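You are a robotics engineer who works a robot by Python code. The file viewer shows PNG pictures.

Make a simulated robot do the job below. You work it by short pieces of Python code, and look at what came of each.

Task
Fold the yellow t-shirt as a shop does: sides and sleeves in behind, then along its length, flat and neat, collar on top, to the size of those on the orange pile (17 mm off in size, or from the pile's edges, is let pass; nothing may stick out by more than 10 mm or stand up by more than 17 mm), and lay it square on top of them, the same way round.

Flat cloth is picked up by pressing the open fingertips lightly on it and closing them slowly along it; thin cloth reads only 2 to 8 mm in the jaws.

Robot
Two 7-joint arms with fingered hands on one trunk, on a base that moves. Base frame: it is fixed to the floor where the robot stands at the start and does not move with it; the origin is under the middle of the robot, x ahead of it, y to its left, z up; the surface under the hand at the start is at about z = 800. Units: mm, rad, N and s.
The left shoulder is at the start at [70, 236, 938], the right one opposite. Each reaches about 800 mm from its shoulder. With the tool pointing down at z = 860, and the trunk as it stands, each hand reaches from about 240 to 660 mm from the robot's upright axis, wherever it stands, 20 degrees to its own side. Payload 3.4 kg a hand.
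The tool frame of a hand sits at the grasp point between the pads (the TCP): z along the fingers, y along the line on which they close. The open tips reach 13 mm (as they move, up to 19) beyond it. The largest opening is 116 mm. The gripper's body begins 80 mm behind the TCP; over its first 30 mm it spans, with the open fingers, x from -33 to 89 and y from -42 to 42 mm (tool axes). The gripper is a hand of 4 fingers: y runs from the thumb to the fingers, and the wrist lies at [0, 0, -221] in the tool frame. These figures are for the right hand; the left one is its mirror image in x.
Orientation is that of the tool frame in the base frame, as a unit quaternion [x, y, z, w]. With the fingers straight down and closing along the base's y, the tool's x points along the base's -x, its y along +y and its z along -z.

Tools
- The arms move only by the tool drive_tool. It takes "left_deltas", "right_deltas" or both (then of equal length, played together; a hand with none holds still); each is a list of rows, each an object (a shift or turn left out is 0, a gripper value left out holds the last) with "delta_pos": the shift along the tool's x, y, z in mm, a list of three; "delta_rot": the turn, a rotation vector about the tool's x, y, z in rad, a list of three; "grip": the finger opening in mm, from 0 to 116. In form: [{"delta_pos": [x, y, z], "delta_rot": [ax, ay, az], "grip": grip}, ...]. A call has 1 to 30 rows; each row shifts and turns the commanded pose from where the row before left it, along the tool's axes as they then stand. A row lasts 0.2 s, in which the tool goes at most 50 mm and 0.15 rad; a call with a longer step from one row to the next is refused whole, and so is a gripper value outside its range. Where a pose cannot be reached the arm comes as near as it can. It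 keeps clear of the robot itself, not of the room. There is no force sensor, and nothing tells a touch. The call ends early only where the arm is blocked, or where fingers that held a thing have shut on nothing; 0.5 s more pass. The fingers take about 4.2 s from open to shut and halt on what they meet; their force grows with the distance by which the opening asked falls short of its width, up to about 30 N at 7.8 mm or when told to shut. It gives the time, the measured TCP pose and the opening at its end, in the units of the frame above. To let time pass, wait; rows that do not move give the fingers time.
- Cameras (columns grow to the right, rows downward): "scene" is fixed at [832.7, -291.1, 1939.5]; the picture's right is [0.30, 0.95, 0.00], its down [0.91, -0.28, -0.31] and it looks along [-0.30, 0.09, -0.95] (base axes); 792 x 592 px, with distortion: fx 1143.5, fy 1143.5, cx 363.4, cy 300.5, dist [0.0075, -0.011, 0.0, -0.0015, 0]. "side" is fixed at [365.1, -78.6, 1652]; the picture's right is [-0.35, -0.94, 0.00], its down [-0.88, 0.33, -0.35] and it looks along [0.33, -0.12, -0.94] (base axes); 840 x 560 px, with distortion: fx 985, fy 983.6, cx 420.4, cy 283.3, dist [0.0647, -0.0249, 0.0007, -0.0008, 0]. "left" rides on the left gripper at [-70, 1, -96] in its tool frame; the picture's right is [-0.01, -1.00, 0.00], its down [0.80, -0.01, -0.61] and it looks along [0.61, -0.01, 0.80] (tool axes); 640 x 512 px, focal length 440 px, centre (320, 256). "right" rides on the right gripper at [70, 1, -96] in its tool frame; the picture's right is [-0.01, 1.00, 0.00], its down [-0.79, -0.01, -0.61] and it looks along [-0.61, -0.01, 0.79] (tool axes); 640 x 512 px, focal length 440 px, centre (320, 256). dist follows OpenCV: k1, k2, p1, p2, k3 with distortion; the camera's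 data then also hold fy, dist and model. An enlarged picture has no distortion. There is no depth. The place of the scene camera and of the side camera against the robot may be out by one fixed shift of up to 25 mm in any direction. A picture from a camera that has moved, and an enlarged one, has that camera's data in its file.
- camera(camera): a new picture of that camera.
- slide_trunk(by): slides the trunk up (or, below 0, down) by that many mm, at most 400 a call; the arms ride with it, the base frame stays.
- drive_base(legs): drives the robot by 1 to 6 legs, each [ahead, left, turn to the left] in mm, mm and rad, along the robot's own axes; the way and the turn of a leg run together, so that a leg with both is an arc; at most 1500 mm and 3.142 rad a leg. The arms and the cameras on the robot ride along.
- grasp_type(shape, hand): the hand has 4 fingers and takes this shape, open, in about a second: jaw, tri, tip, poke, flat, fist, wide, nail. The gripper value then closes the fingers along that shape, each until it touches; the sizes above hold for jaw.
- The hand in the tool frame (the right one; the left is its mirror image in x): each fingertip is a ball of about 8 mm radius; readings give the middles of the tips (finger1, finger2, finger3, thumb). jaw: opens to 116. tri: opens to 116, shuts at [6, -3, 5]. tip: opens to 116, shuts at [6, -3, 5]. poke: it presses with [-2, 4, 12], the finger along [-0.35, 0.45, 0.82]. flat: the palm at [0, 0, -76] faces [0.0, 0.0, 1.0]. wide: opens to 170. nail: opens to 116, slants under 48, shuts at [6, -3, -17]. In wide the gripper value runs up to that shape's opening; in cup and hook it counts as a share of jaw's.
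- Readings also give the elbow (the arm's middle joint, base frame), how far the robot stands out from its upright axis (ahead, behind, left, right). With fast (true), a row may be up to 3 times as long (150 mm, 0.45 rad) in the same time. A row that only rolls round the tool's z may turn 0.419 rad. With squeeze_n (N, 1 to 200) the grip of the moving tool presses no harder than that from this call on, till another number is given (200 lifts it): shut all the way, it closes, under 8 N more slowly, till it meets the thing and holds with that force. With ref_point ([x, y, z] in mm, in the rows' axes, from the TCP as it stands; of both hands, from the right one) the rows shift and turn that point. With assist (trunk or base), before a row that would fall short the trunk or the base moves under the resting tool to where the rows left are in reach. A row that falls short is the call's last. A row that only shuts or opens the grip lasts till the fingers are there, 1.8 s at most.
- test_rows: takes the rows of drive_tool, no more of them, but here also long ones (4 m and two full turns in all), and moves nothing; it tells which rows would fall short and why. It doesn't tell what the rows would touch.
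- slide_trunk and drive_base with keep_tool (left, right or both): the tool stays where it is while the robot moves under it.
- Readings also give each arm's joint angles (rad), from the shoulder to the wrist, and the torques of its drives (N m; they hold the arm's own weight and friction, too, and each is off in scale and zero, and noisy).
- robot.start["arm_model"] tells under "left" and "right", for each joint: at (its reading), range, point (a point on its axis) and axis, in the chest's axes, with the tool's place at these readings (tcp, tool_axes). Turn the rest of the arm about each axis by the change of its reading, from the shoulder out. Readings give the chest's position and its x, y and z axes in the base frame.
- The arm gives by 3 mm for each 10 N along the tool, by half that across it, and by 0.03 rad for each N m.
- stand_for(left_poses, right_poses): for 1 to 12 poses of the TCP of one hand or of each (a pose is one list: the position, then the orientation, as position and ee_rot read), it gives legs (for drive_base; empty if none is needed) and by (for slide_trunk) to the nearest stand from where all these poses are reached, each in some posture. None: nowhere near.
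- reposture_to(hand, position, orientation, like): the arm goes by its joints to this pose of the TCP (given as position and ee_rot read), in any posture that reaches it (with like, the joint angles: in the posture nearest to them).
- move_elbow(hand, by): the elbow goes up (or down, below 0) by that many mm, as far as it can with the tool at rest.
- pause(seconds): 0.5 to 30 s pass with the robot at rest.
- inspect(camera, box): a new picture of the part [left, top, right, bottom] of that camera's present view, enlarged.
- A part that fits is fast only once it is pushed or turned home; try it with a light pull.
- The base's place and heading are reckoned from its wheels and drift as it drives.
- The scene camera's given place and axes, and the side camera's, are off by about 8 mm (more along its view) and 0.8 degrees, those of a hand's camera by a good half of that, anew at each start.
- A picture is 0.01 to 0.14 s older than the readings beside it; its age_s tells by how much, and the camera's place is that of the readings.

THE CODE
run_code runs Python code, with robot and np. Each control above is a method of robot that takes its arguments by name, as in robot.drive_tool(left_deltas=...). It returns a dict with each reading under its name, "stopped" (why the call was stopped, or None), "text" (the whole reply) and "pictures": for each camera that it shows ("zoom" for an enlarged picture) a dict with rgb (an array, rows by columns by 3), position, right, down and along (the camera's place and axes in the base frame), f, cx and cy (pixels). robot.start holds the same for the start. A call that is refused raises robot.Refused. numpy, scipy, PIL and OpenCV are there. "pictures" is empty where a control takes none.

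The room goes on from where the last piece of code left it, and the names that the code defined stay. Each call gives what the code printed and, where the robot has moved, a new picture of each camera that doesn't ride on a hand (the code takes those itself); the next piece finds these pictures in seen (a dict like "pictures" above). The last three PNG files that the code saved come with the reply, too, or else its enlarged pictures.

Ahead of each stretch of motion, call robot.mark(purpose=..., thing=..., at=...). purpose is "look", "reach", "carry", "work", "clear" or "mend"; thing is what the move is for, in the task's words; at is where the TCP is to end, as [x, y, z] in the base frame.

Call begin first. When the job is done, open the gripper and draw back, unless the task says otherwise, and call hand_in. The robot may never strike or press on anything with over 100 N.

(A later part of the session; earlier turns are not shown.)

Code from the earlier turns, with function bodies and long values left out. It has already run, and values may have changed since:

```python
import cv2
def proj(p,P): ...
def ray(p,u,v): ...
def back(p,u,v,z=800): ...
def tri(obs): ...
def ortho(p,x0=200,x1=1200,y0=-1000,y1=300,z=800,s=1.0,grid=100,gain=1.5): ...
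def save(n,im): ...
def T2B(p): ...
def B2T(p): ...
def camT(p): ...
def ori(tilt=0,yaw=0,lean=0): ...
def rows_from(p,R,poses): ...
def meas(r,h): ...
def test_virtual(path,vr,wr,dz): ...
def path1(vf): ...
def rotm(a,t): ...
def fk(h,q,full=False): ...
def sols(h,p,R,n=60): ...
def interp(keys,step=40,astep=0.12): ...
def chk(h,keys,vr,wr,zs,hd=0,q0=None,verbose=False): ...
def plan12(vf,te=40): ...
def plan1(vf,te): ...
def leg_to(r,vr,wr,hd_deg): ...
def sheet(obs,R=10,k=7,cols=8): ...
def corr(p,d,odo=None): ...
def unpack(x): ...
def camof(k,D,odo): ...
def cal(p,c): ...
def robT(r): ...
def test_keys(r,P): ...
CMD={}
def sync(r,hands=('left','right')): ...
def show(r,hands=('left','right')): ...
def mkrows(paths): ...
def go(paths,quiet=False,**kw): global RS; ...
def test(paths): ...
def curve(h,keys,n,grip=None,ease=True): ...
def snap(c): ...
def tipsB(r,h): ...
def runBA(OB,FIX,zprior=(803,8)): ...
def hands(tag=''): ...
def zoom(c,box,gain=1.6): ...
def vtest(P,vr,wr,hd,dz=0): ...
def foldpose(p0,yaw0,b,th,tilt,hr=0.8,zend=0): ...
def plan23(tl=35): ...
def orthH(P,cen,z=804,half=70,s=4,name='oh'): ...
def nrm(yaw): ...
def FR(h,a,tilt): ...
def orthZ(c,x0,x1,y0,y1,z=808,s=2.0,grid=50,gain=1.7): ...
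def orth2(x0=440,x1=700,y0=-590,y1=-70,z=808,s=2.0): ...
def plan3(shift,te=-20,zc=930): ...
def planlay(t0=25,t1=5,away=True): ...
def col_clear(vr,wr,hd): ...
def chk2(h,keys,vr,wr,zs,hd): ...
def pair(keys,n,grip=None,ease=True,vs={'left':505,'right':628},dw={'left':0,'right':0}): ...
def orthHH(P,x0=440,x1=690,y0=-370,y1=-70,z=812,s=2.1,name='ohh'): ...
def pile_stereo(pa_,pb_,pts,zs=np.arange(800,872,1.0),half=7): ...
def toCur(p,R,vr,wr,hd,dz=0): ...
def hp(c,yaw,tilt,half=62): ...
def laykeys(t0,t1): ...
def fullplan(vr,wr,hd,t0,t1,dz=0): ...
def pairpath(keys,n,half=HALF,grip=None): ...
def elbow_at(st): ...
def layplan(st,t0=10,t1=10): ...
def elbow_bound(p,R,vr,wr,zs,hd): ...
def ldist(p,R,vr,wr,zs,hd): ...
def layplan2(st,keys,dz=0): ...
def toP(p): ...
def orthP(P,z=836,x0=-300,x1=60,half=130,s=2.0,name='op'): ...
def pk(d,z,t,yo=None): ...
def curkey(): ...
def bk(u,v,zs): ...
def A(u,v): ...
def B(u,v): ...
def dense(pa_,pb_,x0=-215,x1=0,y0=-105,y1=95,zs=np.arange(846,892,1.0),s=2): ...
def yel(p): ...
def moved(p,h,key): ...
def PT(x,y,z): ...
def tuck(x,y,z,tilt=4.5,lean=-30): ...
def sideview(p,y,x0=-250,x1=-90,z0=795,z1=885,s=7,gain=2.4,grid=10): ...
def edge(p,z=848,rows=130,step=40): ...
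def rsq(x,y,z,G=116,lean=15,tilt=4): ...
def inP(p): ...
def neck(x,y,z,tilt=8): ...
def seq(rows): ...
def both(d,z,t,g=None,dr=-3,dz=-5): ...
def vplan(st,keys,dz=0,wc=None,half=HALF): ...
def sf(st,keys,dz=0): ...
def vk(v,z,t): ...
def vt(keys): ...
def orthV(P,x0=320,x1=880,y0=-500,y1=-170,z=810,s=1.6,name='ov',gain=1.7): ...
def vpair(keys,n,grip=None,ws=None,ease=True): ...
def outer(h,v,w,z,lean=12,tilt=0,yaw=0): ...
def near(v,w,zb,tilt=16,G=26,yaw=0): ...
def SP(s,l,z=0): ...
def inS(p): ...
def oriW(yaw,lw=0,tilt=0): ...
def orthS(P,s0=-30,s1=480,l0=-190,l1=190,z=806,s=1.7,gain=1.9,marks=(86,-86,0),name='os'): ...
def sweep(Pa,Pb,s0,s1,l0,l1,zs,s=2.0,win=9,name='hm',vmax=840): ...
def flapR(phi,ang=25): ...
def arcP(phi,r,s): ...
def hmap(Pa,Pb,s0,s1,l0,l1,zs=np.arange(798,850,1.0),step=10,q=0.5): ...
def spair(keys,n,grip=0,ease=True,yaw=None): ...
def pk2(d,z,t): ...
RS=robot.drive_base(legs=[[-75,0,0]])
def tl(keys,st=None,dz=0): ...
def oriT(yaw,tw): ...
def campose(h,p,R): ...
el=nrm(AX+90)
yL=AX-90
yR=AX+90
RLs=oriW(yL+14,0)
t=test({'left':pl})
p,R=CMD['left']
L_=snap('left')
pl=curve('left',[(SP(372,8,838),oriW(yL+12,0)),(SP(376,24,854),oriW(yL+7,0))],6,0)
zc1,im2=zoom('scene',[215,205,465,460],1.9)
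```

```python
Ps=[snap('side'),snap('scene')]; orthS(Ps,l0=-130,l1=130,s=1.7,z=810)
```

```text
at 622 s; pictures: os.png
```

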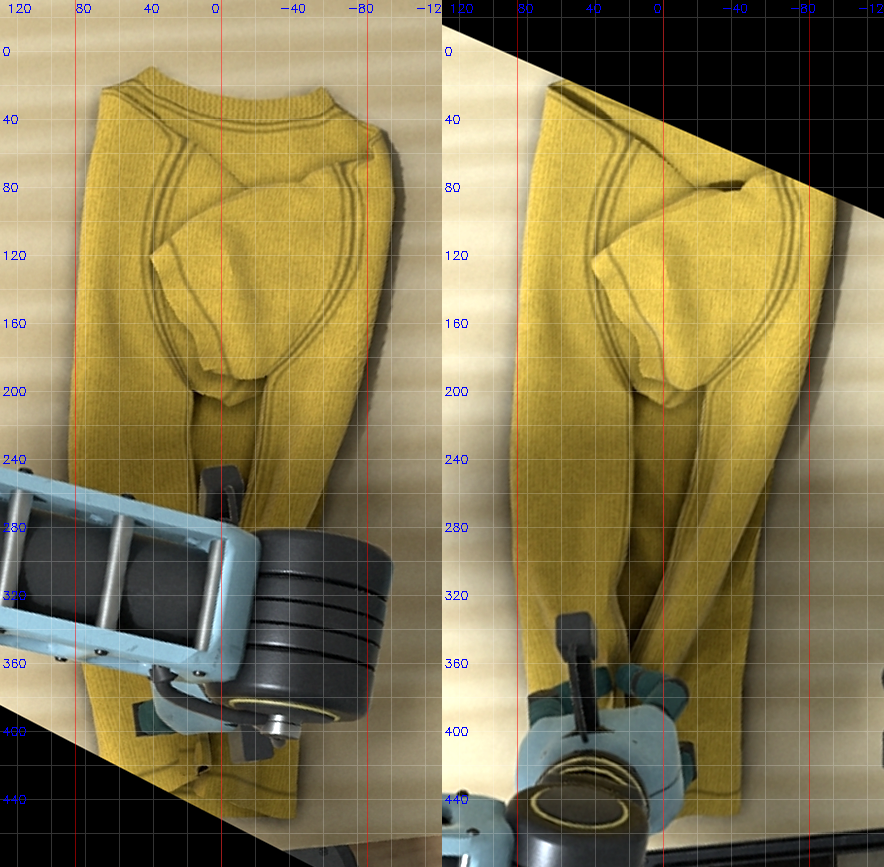

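```python
Ry=oriW(yL+7,0)
pl=curve('left',[(SP(374,22,840),Ry),(SP(372,19,826),Ry)],6,0)
pl+=[(SP(372,19,z),Ry,g) for z,g in ((824.5,0),(824,38),(823.8,38),(823.6,38),(823.4,38),(823.2,38),(823.3,38),(823.4,38),(823.5,38))]
go({'left':pl})
P3=hands(); zc1,im2=zoom('scene',[215,205,465,460],1.9); save('zc',im2)
```

```text
left t 626.0 pos [ 421.7 -305.6  823.3] err [ 0.9 -0.1 -0.2] rot [ 0.002  0.002 -0.002] gap 26.2
    tips [[-19.1, 18.0, 4.1], [18.9, 18.6, 4.1], [19.1, -18.9, 4.1], [-18.0, -19.1, 3.9]] q [1.3, 0.37, -2.02, 2.04, -2.07, 1.22, 0.27] tq [10.17, -0.73, 4.84, 2.74, -0.2, 0.08, -0.03]
at 627 s; pictures: scene, side, hands.png, zc.png
```

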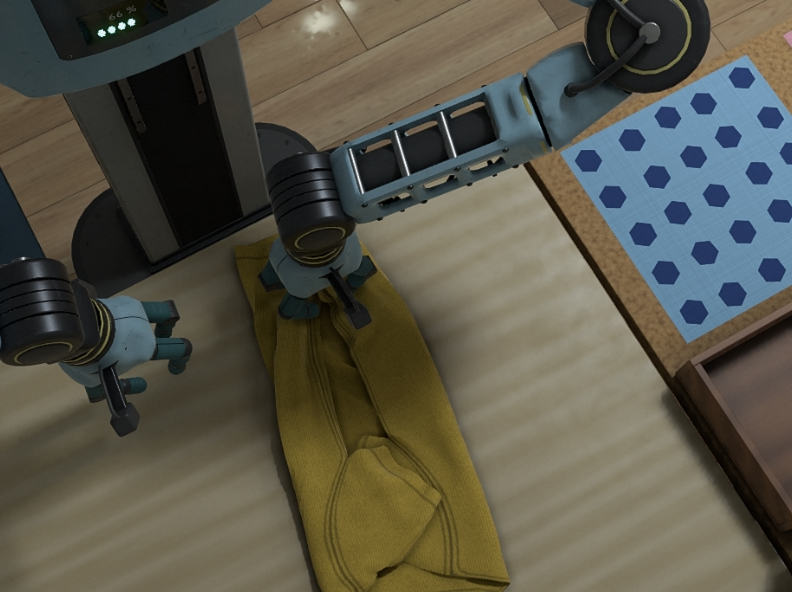

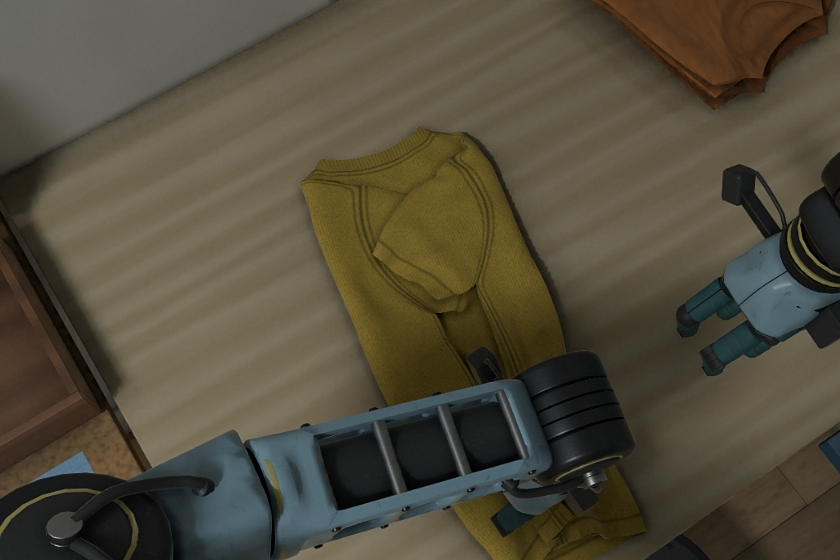

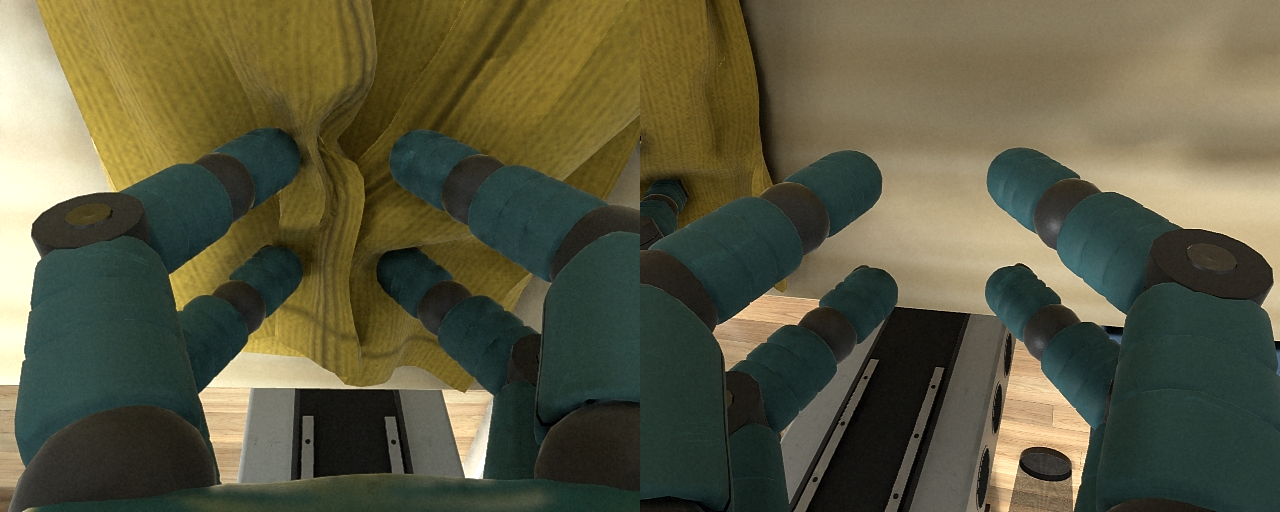

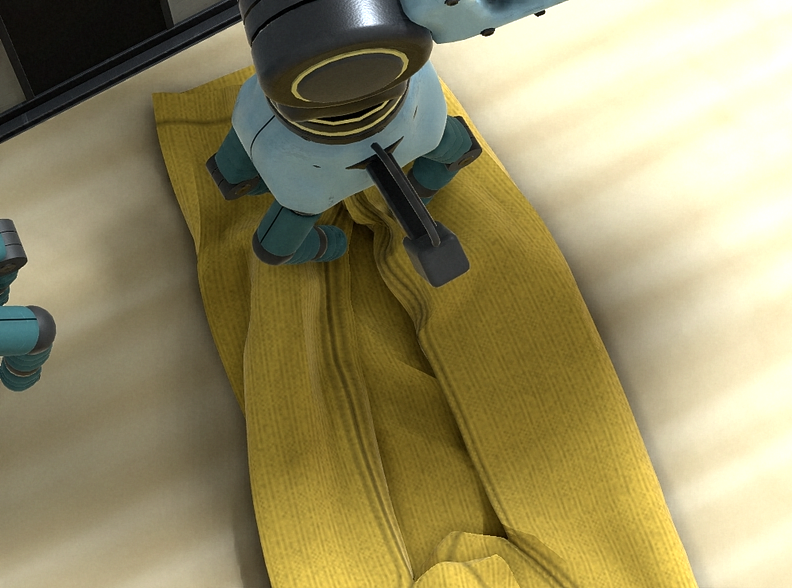

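```python
robot.mark(purpose='mend',thing='yellow t-shirt, let go of the flaps',at=T2B(SP(300,150,885)).tolist())
pl=curve('left',[(SP(372,20,845),Ry),(SP(350,70,880),oriW(yL+20,-4)),(SP(300,165,890),oriW(yL+50,-10))],12,26)
t=test({'left':pl}); print(t)
if 'every row' in t:
    go({'left':pl})
    ZS,is_=zoom('side',[280,110,700,560],2.2)
    ZC,ic=zoom('scene',[215,200,530,592],1.9)
    orthS([ZS,ZC],l0=-130,l1=130,s=1.9,z=812)
    save('zc',ic)
    hmap(ZS,ZC,80,450,-110,101,zs=np.arange(800,850,1.0),step=10)
```

```text
every row is in reach
left t 631.5 pos [ 504.8 -166.7  890.3] err [ 0.3 -0.7  0.3] rot [ 0.003  0.006 -0.005] gap 25.1
    tips [[-19.2, 21.4, 4.6], [18.8, 20.8, 5.2], [19.1, -20.8, 5.6], [-17.9, -21.9, 4.6]] q [1.43, 1.04, -1.88, 2.14, -1.78, 1.1, 0.32] tq [9.98, -0.23, 5.51, 1.59, -0.11, -0.09, 0.03]
      101   91   81   71   61   51   41   31   21   11    1   -9  -19  -29  -39  -49  -59  -69  -79  -89  -99 -109
  80   15    3    4    8   11    5    3    2    4    .   18   16   15   17   19   19   18   18   17    .    .    .
  90    0    3    4    9   11    6    4    3    7   20   20   19   16    .   19    .   17   17   16    .    .    .
 100    0    4    5   12   11    6    5    5   21   21   21   19    .    .    .   15   14   14   15   15    6    6
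 110    4    6    6   13   11    6    6    .   21   22   19   17   16   16   16   16   16   15   16   13    5    2
 120    3    8    8   14   12    7    .   19   19    .   18    .   15   15   15   16   17   17   16    .    5    1
 130    2    7    7   14   12    .    .   15   14   15   17   17   16   15   16   17   18   16   16    7    5    0
 140    5    7    7   16   10    7    7   10   14   15   18   18   17   18    .   19    9   13   13    7    7    0
 150    5    7    7   16    9    7    7    9   15   17    .    .    .   20   21   21   19    8    7    7    7    0
 160    7    9    8   17    9    8    7    8   11   17   17   25   23   22   21   28   30   20    6    8    7    0
 170    7    9    8   17    9    9    9    8   10   11   16    .   24   22   21   27   28   20    8    8    7    0
 180    5    8    7   17    .    9   10    9    9   14   18   19   24   22   23   26   20   21    9    9    7    0
 190    5    5    5   17    .    9   10    .   10   33   18   19   21   21   23   19   20   21   10   10    .    0
 200    5    5    5   17    .    9    9   13   12   10   14   19    8   11   18   18   19   21   14   14    .    0
 210    5    5    5   17    .    9    9   12   14   11   13   11   10   13   17   17   19   21   16   16    .    0
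 220    4    5    .   17   12    9    8    9   10   11   13   11   10   14   16   16   19   20   17   17    .    0
 230    5    5    .   17   13   10    9   10   10   10    5    4    8   15   16   16   20   20   17   17    0    0
 240    6    6    6   18   16    .    .   14   14   13    7    5    7   16   16   16   22   20   18   18    0    0
 250    7    7    7   18   18   17   17   18   17   16    8    7    9   16   16   22   24   20   18    .    0    0
 260    8    8    8   18   18   17   18   20   19   19    8    8   12   16   16   24   25   19   18    .    0    0
 270    9    9    8   18   17   17   18   20   21   21    5    9   15   16   16   25   26   18   18    2    0    0
 280    9    9    9   19   19   19   18   19   18   17   12    8   15   16   16   27   16   18   15    1    0    0
 290    8    8    9   21   22   21   19   19   17   16   12    9   13   14   27   28   18   18   10    1    .    0
 300    8    8    9   23   24   22    .    .   11   11   11   10   12   13   29   29   19   17    6    2    0    0
 310    9    9   10   25   26    .   32    .    9    8    6   12   13   14   30   29   19   14    5    1    1    1
 320   11   11    .    .   28   30   33    .    .    .    5   13   14   16   31   29   20    3    3    .    .    .
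 330   12   12   13    .   26   24    .   33   18   18   10   14   15   32   31   29    5    3    3    .    1    0
 340   12   12   13   19   24   22   19   31   21   17   12   14   16   31   28   28    5    4    3    2    1    0
 350   10   10   10   18   23   18   15   29    .   18    8   14   31   31   18   22    8    6    4    .    3    .
 360   12   12   12   18   21    .   13   27   25   23   25    .   30   27   24   15   11    9    4    1    1    0
 370   12   11   11    .   21   22   15   20   27   28   28   27    .   17   15   14   15   12    5    0    0    0
 380    8   10   10    .   21   22   20   20    .   30   31    .    .    .    .   13   12   10    6    .    0    0
 390    .    .   11   12   22   22   19   19    .   32   33    .   11    8   10   10    9    7    3    0    .    1
 400    .    .    .   14   22   20   19   20   20    .   35   35    .    7    .    8    7    6    2    .    1    0
 410    .    .    .    .    .    .    .   22   21   33   36   36    .    7    .    7    6    5    1    .    .    .
 420    .    .    .    .    .    .    .    .   25    .    .    .    .    6    .    8    7    6    0    0    0    0
 430    .    .    .    .    .    .    .    .    .    .   25   24    .    5    7    9    8    7    0    0    0    1
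 440    .    .    .    .    .    .    .    .    .    .   25   23    .    6    8   11   11    7    1    0    .    .
at 631 s; pictures: scene, side, os.png, zc.png
```

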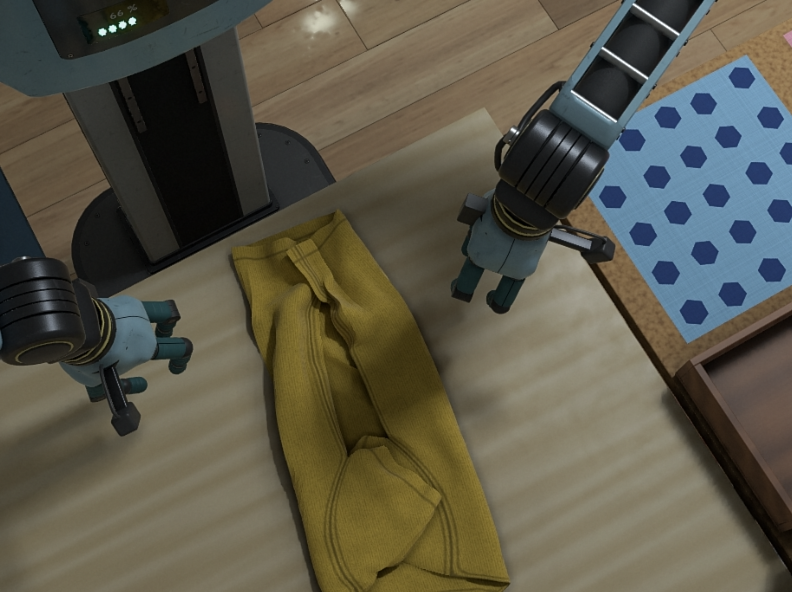

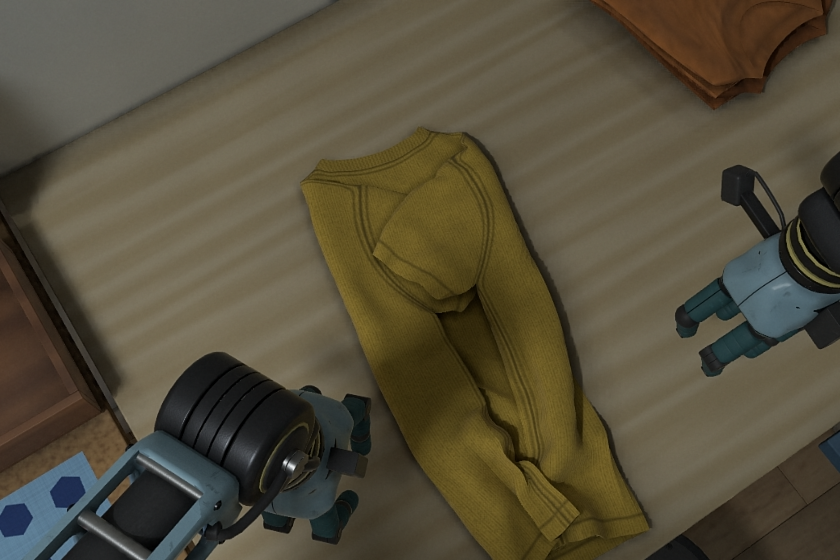

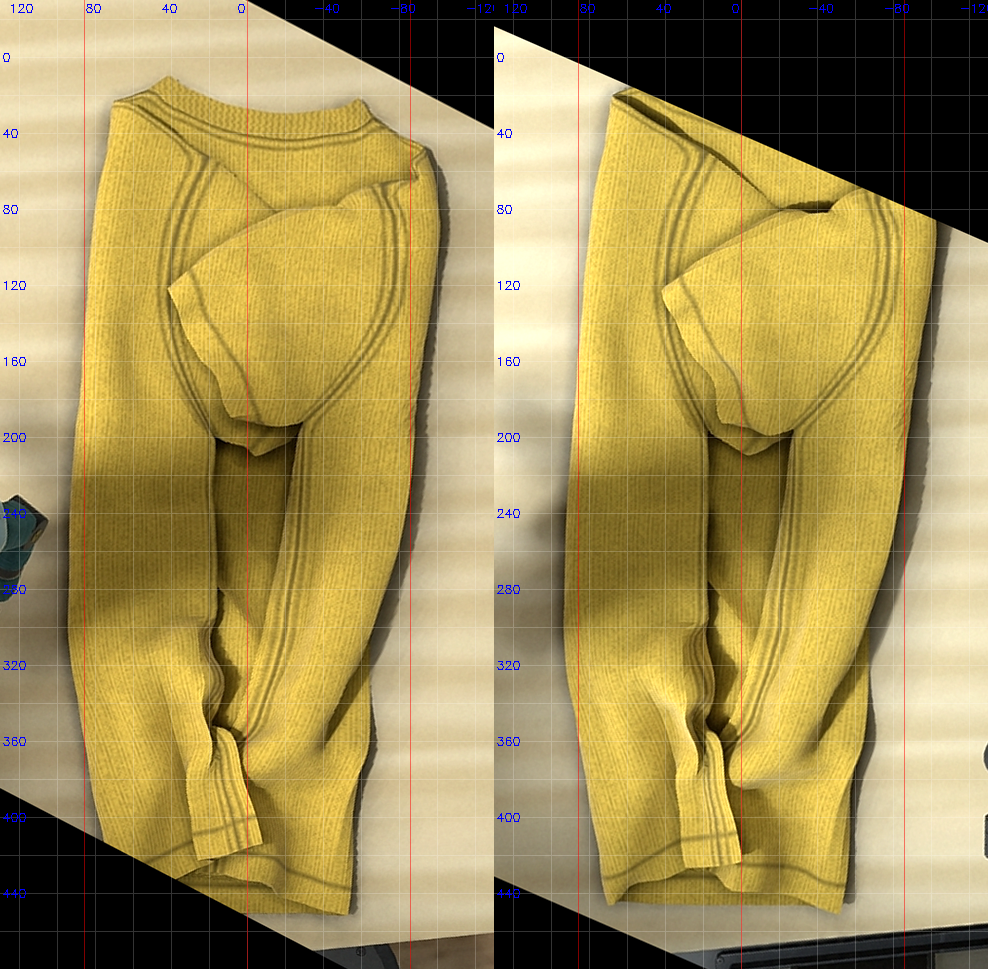

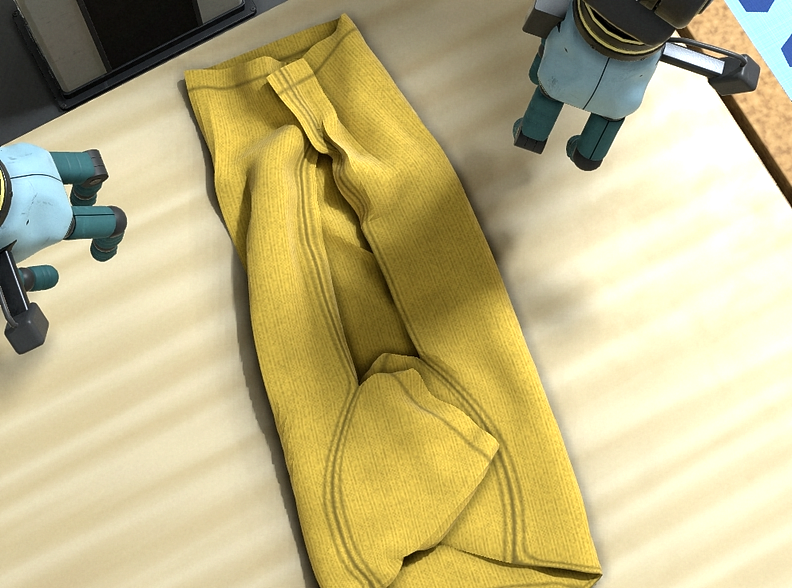

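```python
yS=yR-5
GR=SP(227,-45,820); 
def tipsL(s,l,zb,yaw,lw,G=14):
    """left hand: its outer (left) fingertips with their underside at zb"""
    R=oriW(yaw,lw); y=R[:,1]; sg=1 if y@el>0 else -1
    return (SP(s,l,zb+8)-R@[0,sg*(G/2+8),5],R)
PL=tipsL(325,72,805,yL-2,-16)
print(inS(PL[0]),PL[0][2])
robot.mark(purpose='mend',thing='yellow t-shirt, take the right flap below the armpit',at=T2B(GR).tolist())
pr=curve('right',[(SP(270,-100,880),oriW(yS,6)),(SP(228,-48,858),oriW(yS,0))],13,22)
pl=curve('left',[(PL[0]+el*25+[0,0,50],oriW(yL+12,-14)),(PL[0]+[0,0,22],PL[1]),PL],13,14)
t=test({'left':pl,'right':pr}); print(t)
t2=test({'left':pl+pl[-1:]*3,'right':pr+[(GR,oriW(yS,0),22),(SP(227,-8,850),oriW(yS,12),22),(SP(227,4,822),oriW(yS,0),22)]}); print(t2)
if 'every row' in t and 'every row' in t2:
    go({'left':pl,'right':pr})
    P3=hands(); Ps=[snap('side'),snap('scene')]
    orthS([P3['right'],Ps[1]],s0=140,s1=340,l0=-110,l1=70,z=816,s=3.0,gain=1.7,marks=(0,))
```

```text
[325.5  59. ] 821.9383501545012
every row is in reach
every row is in reach
left t 635.3 pos [ 469.9 -270.4  822. ] err [-0.5 -0.8  0.1] rot [ 0.003 -0.001  0.001] gap 13.8
    tips [[-19.4, 13.9, 4.2], [19.9, 15.2, 4.3], [19.7, -15.1, 5.6], [-18.5, -15.6, 4.8]] q [1.3, 0.71, -2.01, 2.04, -2.01, 0.88, -0.25] tq [10.1, -0.08, 4.28, 1.98, -0.02, -0.08, -0.04]
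right t 635.3 pos [ 557.8 -385.4  858.7] err [-1.  -1.2  0.7] rot [ 0.005  0.003 -0.001] gap 22.1
    tips [[18.6, 19.3, 4.7], [-19.9, 17.6, 4.7], [-18.7, -18.9, 5.2], [17.8, -18.7, 5.5]] q [1.44, 0.41, -1.93, 1.72, -1.76, 1.18, -0.0] tq [10.94, -0.16, 5.83, 0.44, -0.09, -0.11, 0.07]
at 635 s; pictures: scene, side, hands.png, os.png
```

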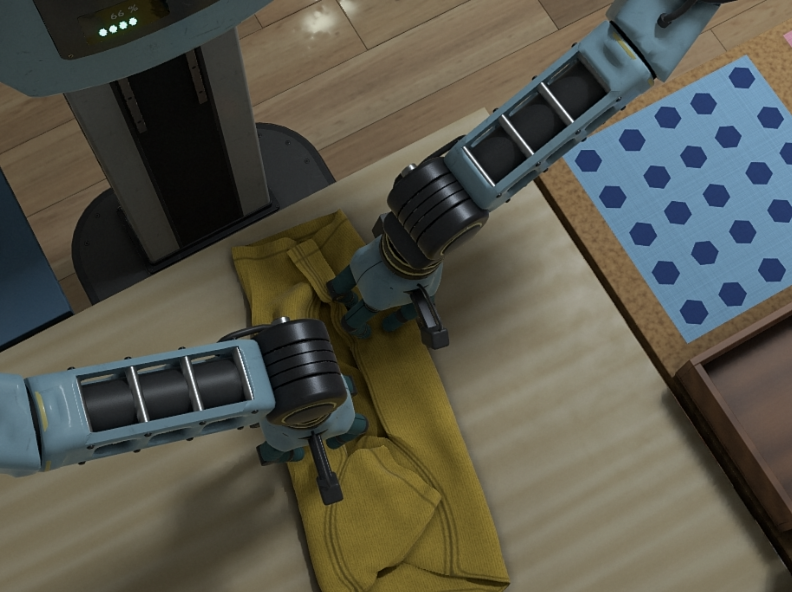

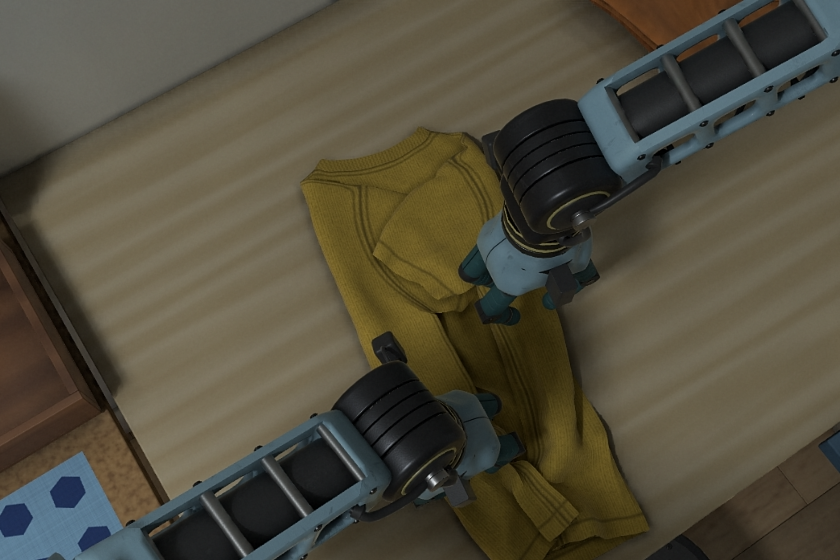

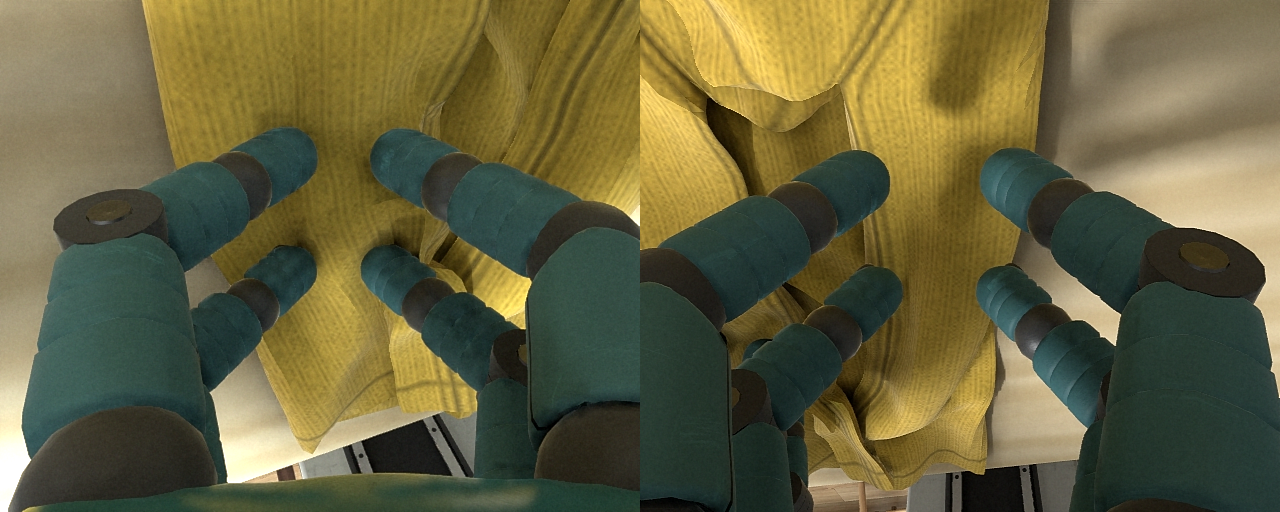

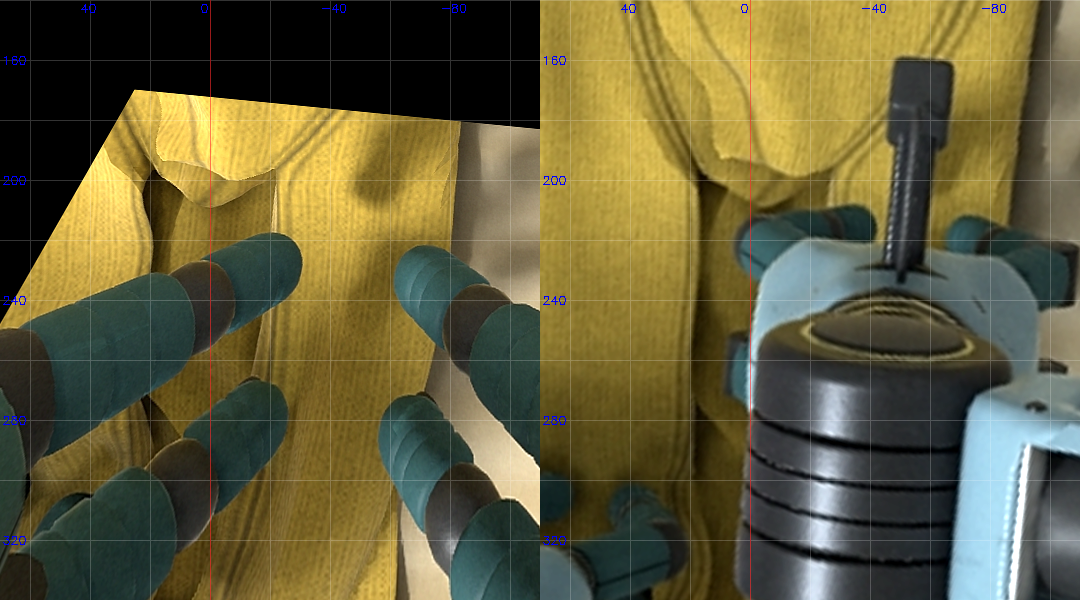

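```python
RS_=oriW(yS,0)
pr=curve('right',[(SP(227,-42,835),RS_),(SP(227,-42,819.5),RS_)],6,22)
pr+=[(SP(227,-42,819.4-0.05*(i%2)),RS_,0) for i in range(8)]
pr+=[(SP(227,l,z),RS_,0) for l,z in ((-42,823),(-41,830),(-38,839),(-34,847))]
t=test({'right':pr}); print(t)
if 'every row' in t:
    go({'right':pr})
    P3=hands(); zc1,im2=zoom('scene',[240,300,500,560],1.9); save('zc',im2)
```

```text
every row is in reach
right t 641.3 pos [ 559.5 -371.   848. ] err [-1.5 -0.7  1. ] rot [ 0.005  0.003 -0.003] gap 0.0
    tips [[18.8, 9.9, 6.7], [-18.9, 5.7, 4.7], [-19.3, -4.0, 5.4], [18.6, -6.8, 5.6]] q [1.41, 0.35, -1.92, 1.66, -1.78, 1.18, -0.0] tq [11.19, -1.07, 6.02, 0.37, -0.04, -0.06, 0.07]
at 641 s; pictures: scene, side, hands.png, zc.png
```

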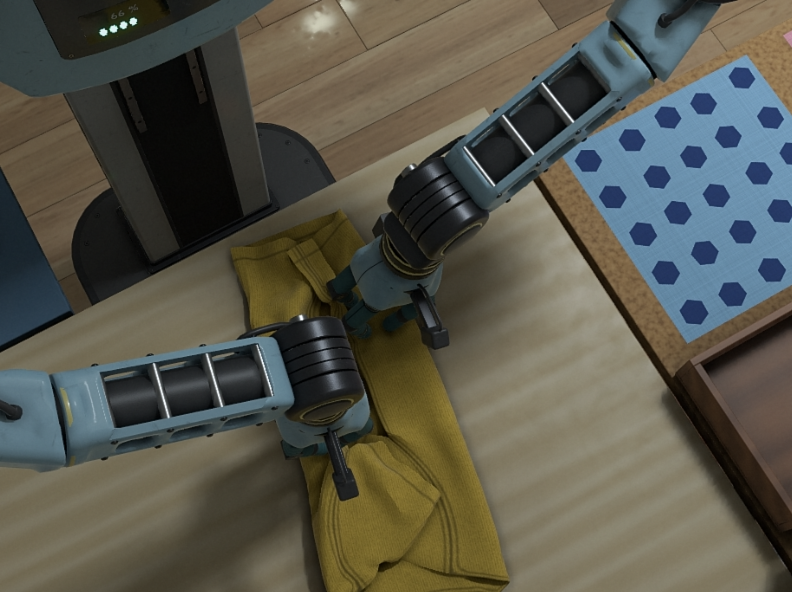

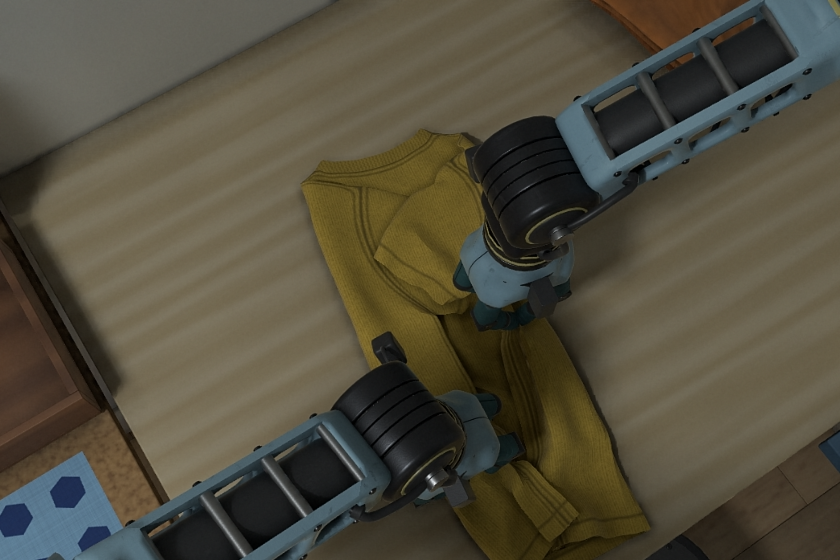

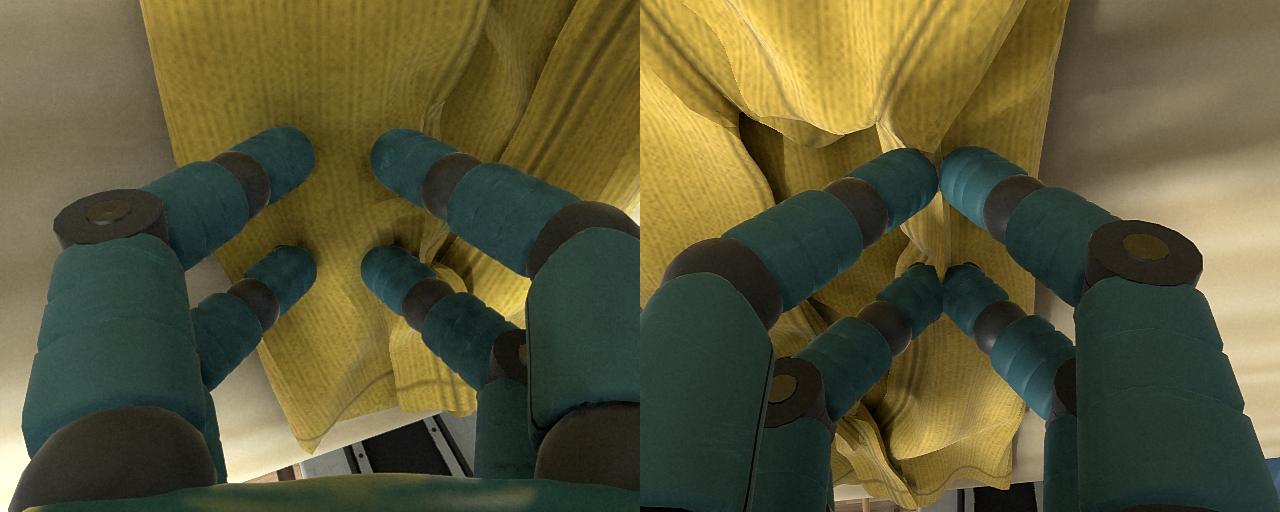

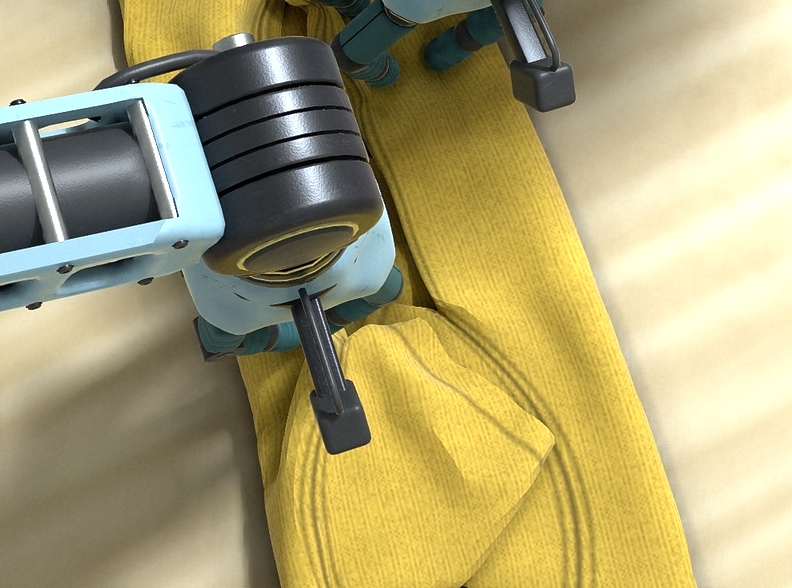

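```python
robot.mark(purpose='mend',thing='yellow t-shirt, draw the right flap in tight',at=T2B(SP(227,-12,823)).tolist())
pr=curve('right',[(SP(227,-20,854),oriW(yS,8)),(SP(227,-7,848),oriW(yS,16)),(SP(227,-6,835),oriW(yS,18)),(SP(227,-11,825),oriW(yS,10))],11,0)
t=test({'right':pr}); print(t)
if 'every row' in t:
    go({'right':pr})
    P3=hands(); Ps=[snap('side'),snap('scene')]; orthS(Ps,l0=-130,l1=130,s=1.7,z=812)
```

```text
every row is in reach
right t 643.9 pos [ 561.7 -348.8  826. ] err [-1.2 -1.4  1. ] rot [ 0.002 -0.001 -0.003] gap 0.0
    tips [[18.7, 8.0, 5.7], [-18.9, 5.7, 4.7], [-19.3, -4.0, 5.4], [18.6, -6.8, 5.6]] q [1.34, 0.39, -1.92, 1.65, -1.82, 0.98, -0.03] tq [11.05, -1.05, 5.65, 0.94, -0.15, -0.15, 0.09]
at 644 s; pictures: scene, side, hands.png, os.png
```

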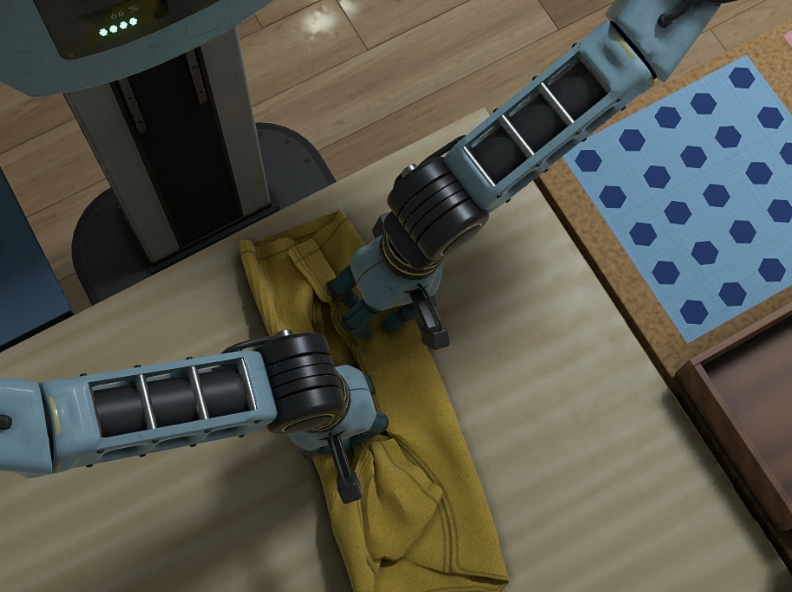

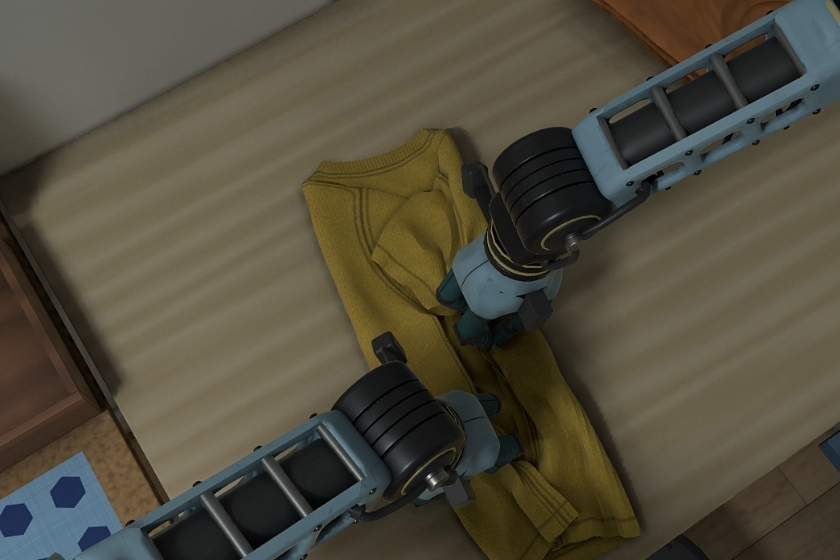

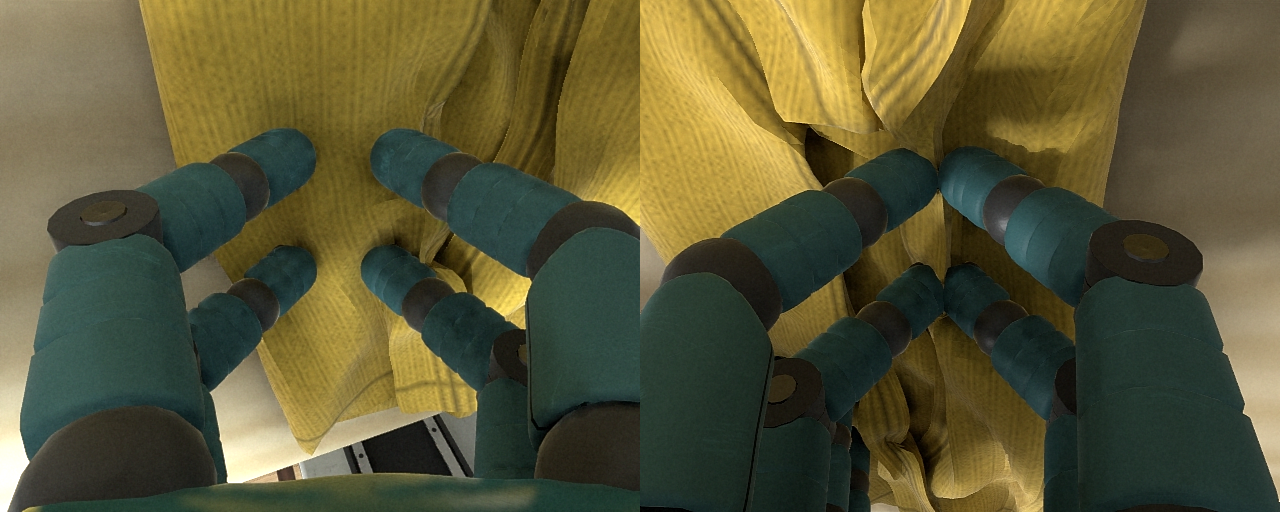

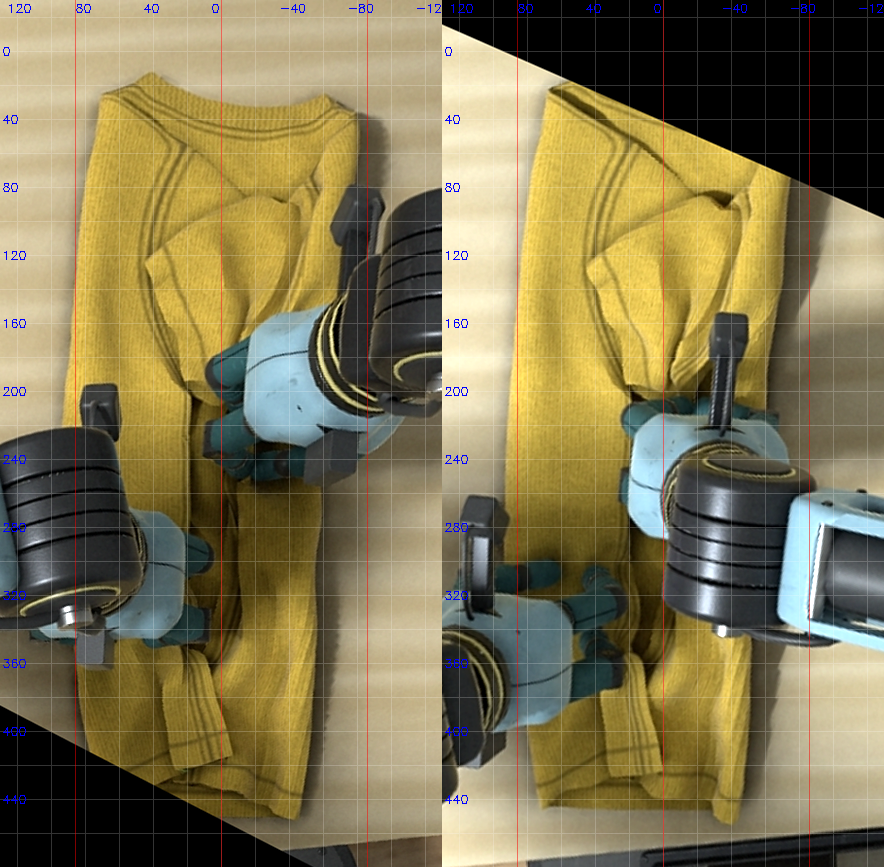

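```python
pr=curve('right',[(SP(226,-20,833),oriW(yS,8)),(SP(225,-32,832),oriW(yS,3)),(SP(225,-38,824),oriW(yS,0))],9,0)
t=test({'right':pr}); print(t)
if 'every row' in t:
    go({'right':pr})
    P3=hands(); Ps=[snap('side'),snap('scene')]; orthS(Ps,l0=-130,l1=130,s=1.7,z=812)
    zs1,im=zoom('side',[290,110,560,330],2.0); save('zb',im)
```

```text
every row is in reach
right t 646.3 pos [ 561.6 -375.4  825.1] err [-1.  -0.9  1.1] rot [ 0.002 -0.    -0.005] gap 0.0
    tips [[19.2, 8.3, 6.2], [-18.9, 5.7, 4.7], [-19.2, -4.8, 5.5], [18.6, -6.8, 5.6]] q [1.37, 0.34, -1.96, 1.61, -1.8, 1.13, -0.01] tq [11.21, -0.85, 5.36, 0.34, -0.2, 0.01, 0.11]
at 647 s; pictures: scene, side, hands.png, os.png, zb.png
```

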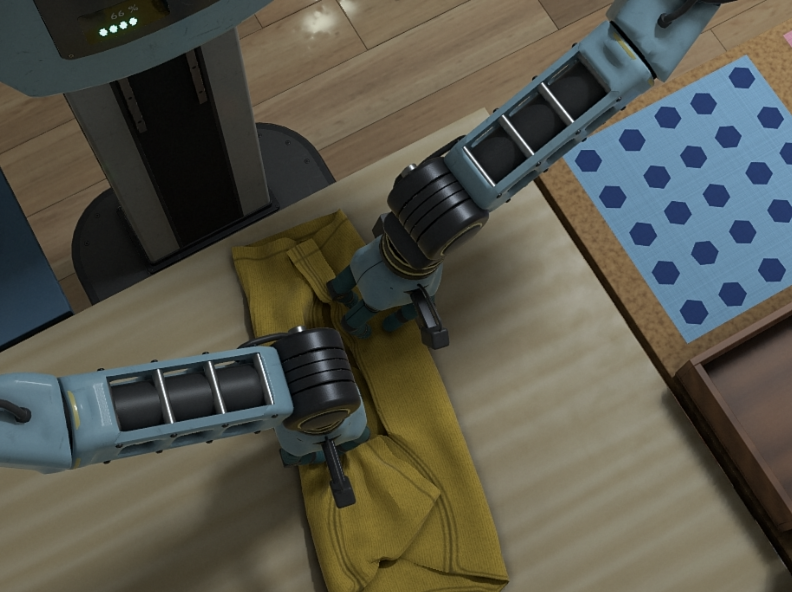

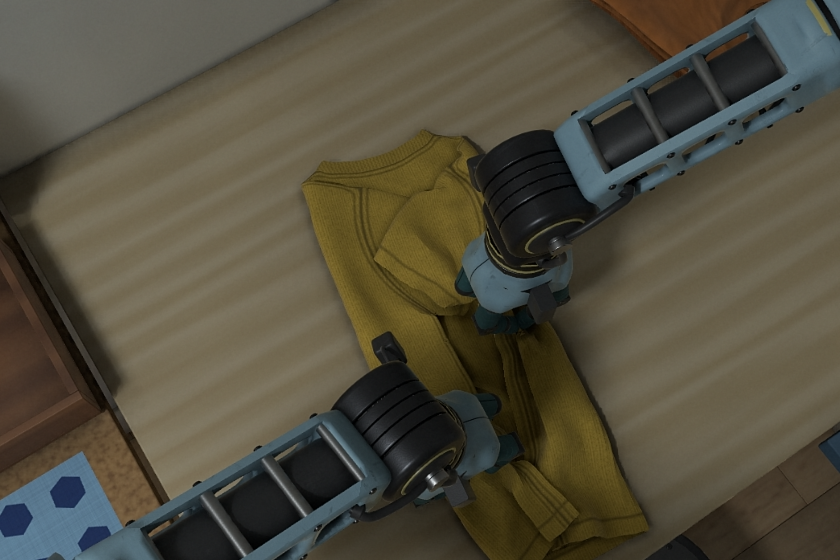

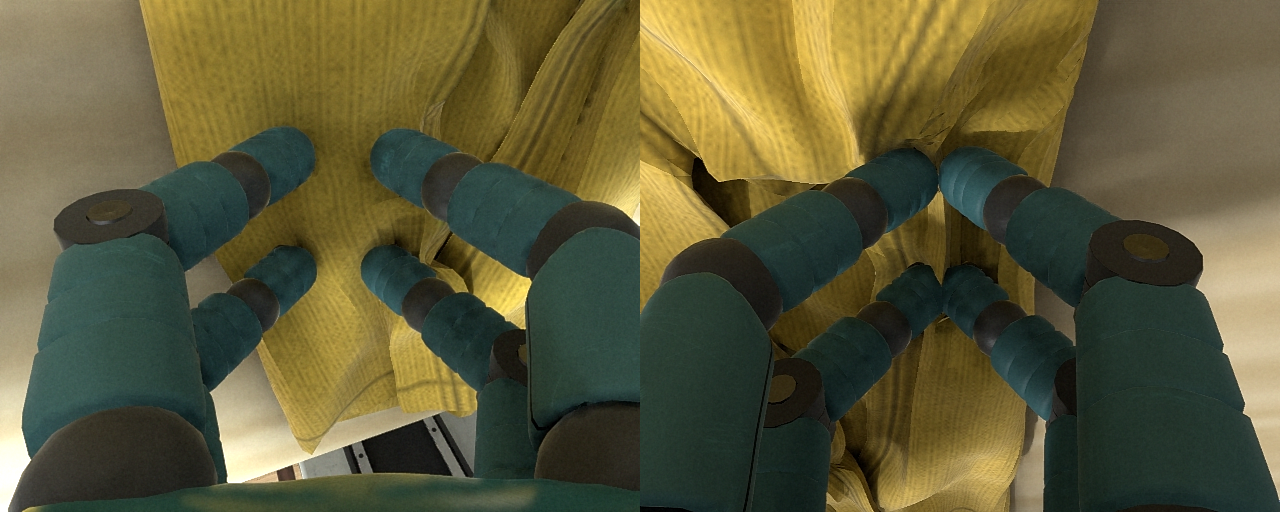

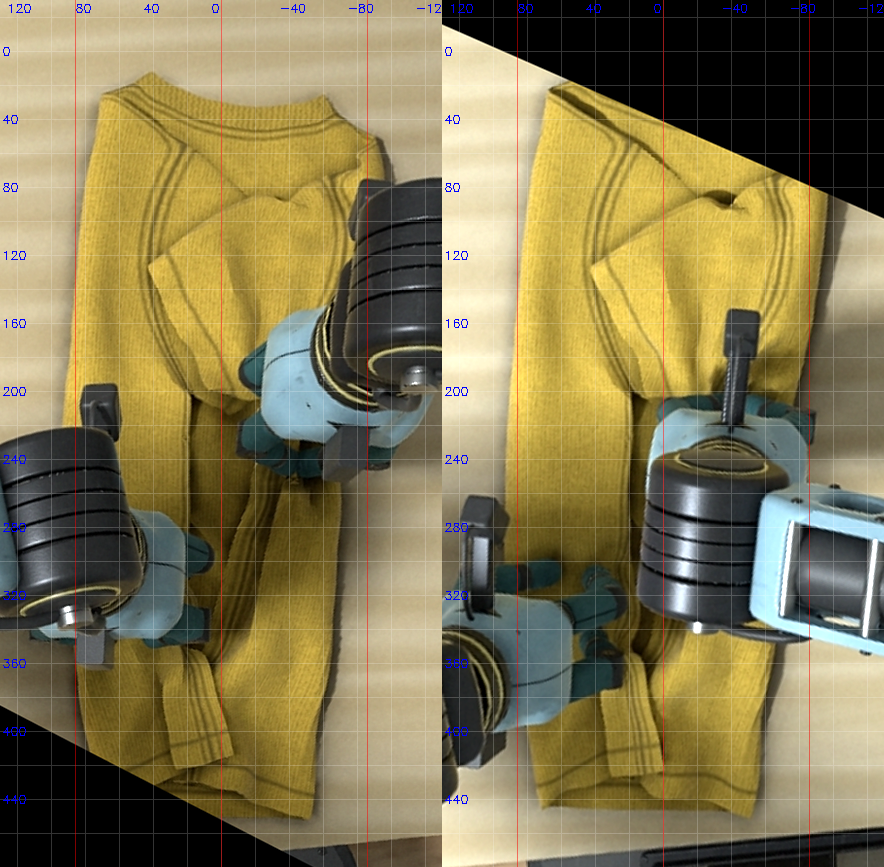

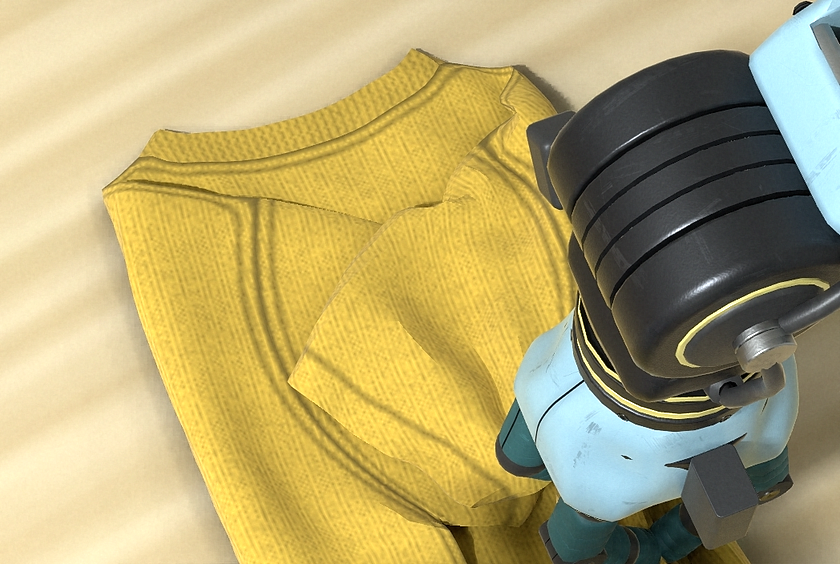

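```python
pr=[(SP(225,l,z),RS_,g) for l,z,g in ((-38,822,0),(-37.5,821,24),(-36,820.7,24),(-34,820.6,24),(-32,820.6,24),(-31,820.6,24),(-30.5,820.7,24),(-30.4,820.8,24))]
go({'right':pr})
Pa=hands('a')
robot.mark(purpose='mend',thing='yellow t-shirt, lift the hands toward its hem',at=T2B(SP(380,-150,885)).tolist())
pr=curve('right',[(SP(226,-32,845),RS_),(SP(270,-90,882),oriW(yS-25,4)),(SP(350,-165,888),ori(0,10))],14,24)
p,R=CMD['left']
pl=curve('left',[(p+[0,0,25]+el*5,R),(SP(335,110,880),oriW(yL+30,-10)),(SP(350,175,888),ori(0,-15))],14,24)
t=test({'left':pl,'right':pr}); print(t)
if 'every row' in t:
    go({'left':pl,'right':pr})
    ZS,is_=zoom('side',[280,110,700,560],2.2)
    ZC,ic=zoom('scene',[215,200,530,592],1.9)
    orthS([ZS,ZC],l0=-130,l1=130,s=1.9,z=812)
    save('zc',ic)
    hmap(ZS,ZC,80,450,-110,101,zs=np.arange(800,850,1.0),step=10)
```

```text
right t 648.8 pos [ 562.5 -368.5  821.9] err [-0.8 -1.6  1.1] rot [-0.    -0.002 -0.003] gap 14.7
    tips [[18.9, 11.5, 3.6], [-19.8, 13.8, 2.7], [-18.7, -11.9, 3.5], [17.9, -12.6, 4.0]] q [1.36, 0.31, -1.96, 1.58, -1.8, 1.13, -0.01] tq [10.84, -0.58, 5.73, 0.58, -0.1, -0.1, 0.08]
every row is in reach
Traceback (most recent call last):
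  File "code292", line 10, in <module>
    go({'left':pl,'right':pr})
    ~~^^^^^^^^^^^^^^^^^^^^^^^^
  File "code18", line 21, in go
    RS=robot.drive_tool(**mkrows(part),**kw)
Refused: row 6 steps farther than a row can; nothing moved
at 649 s; pictures: scene, side, handsa.png
```

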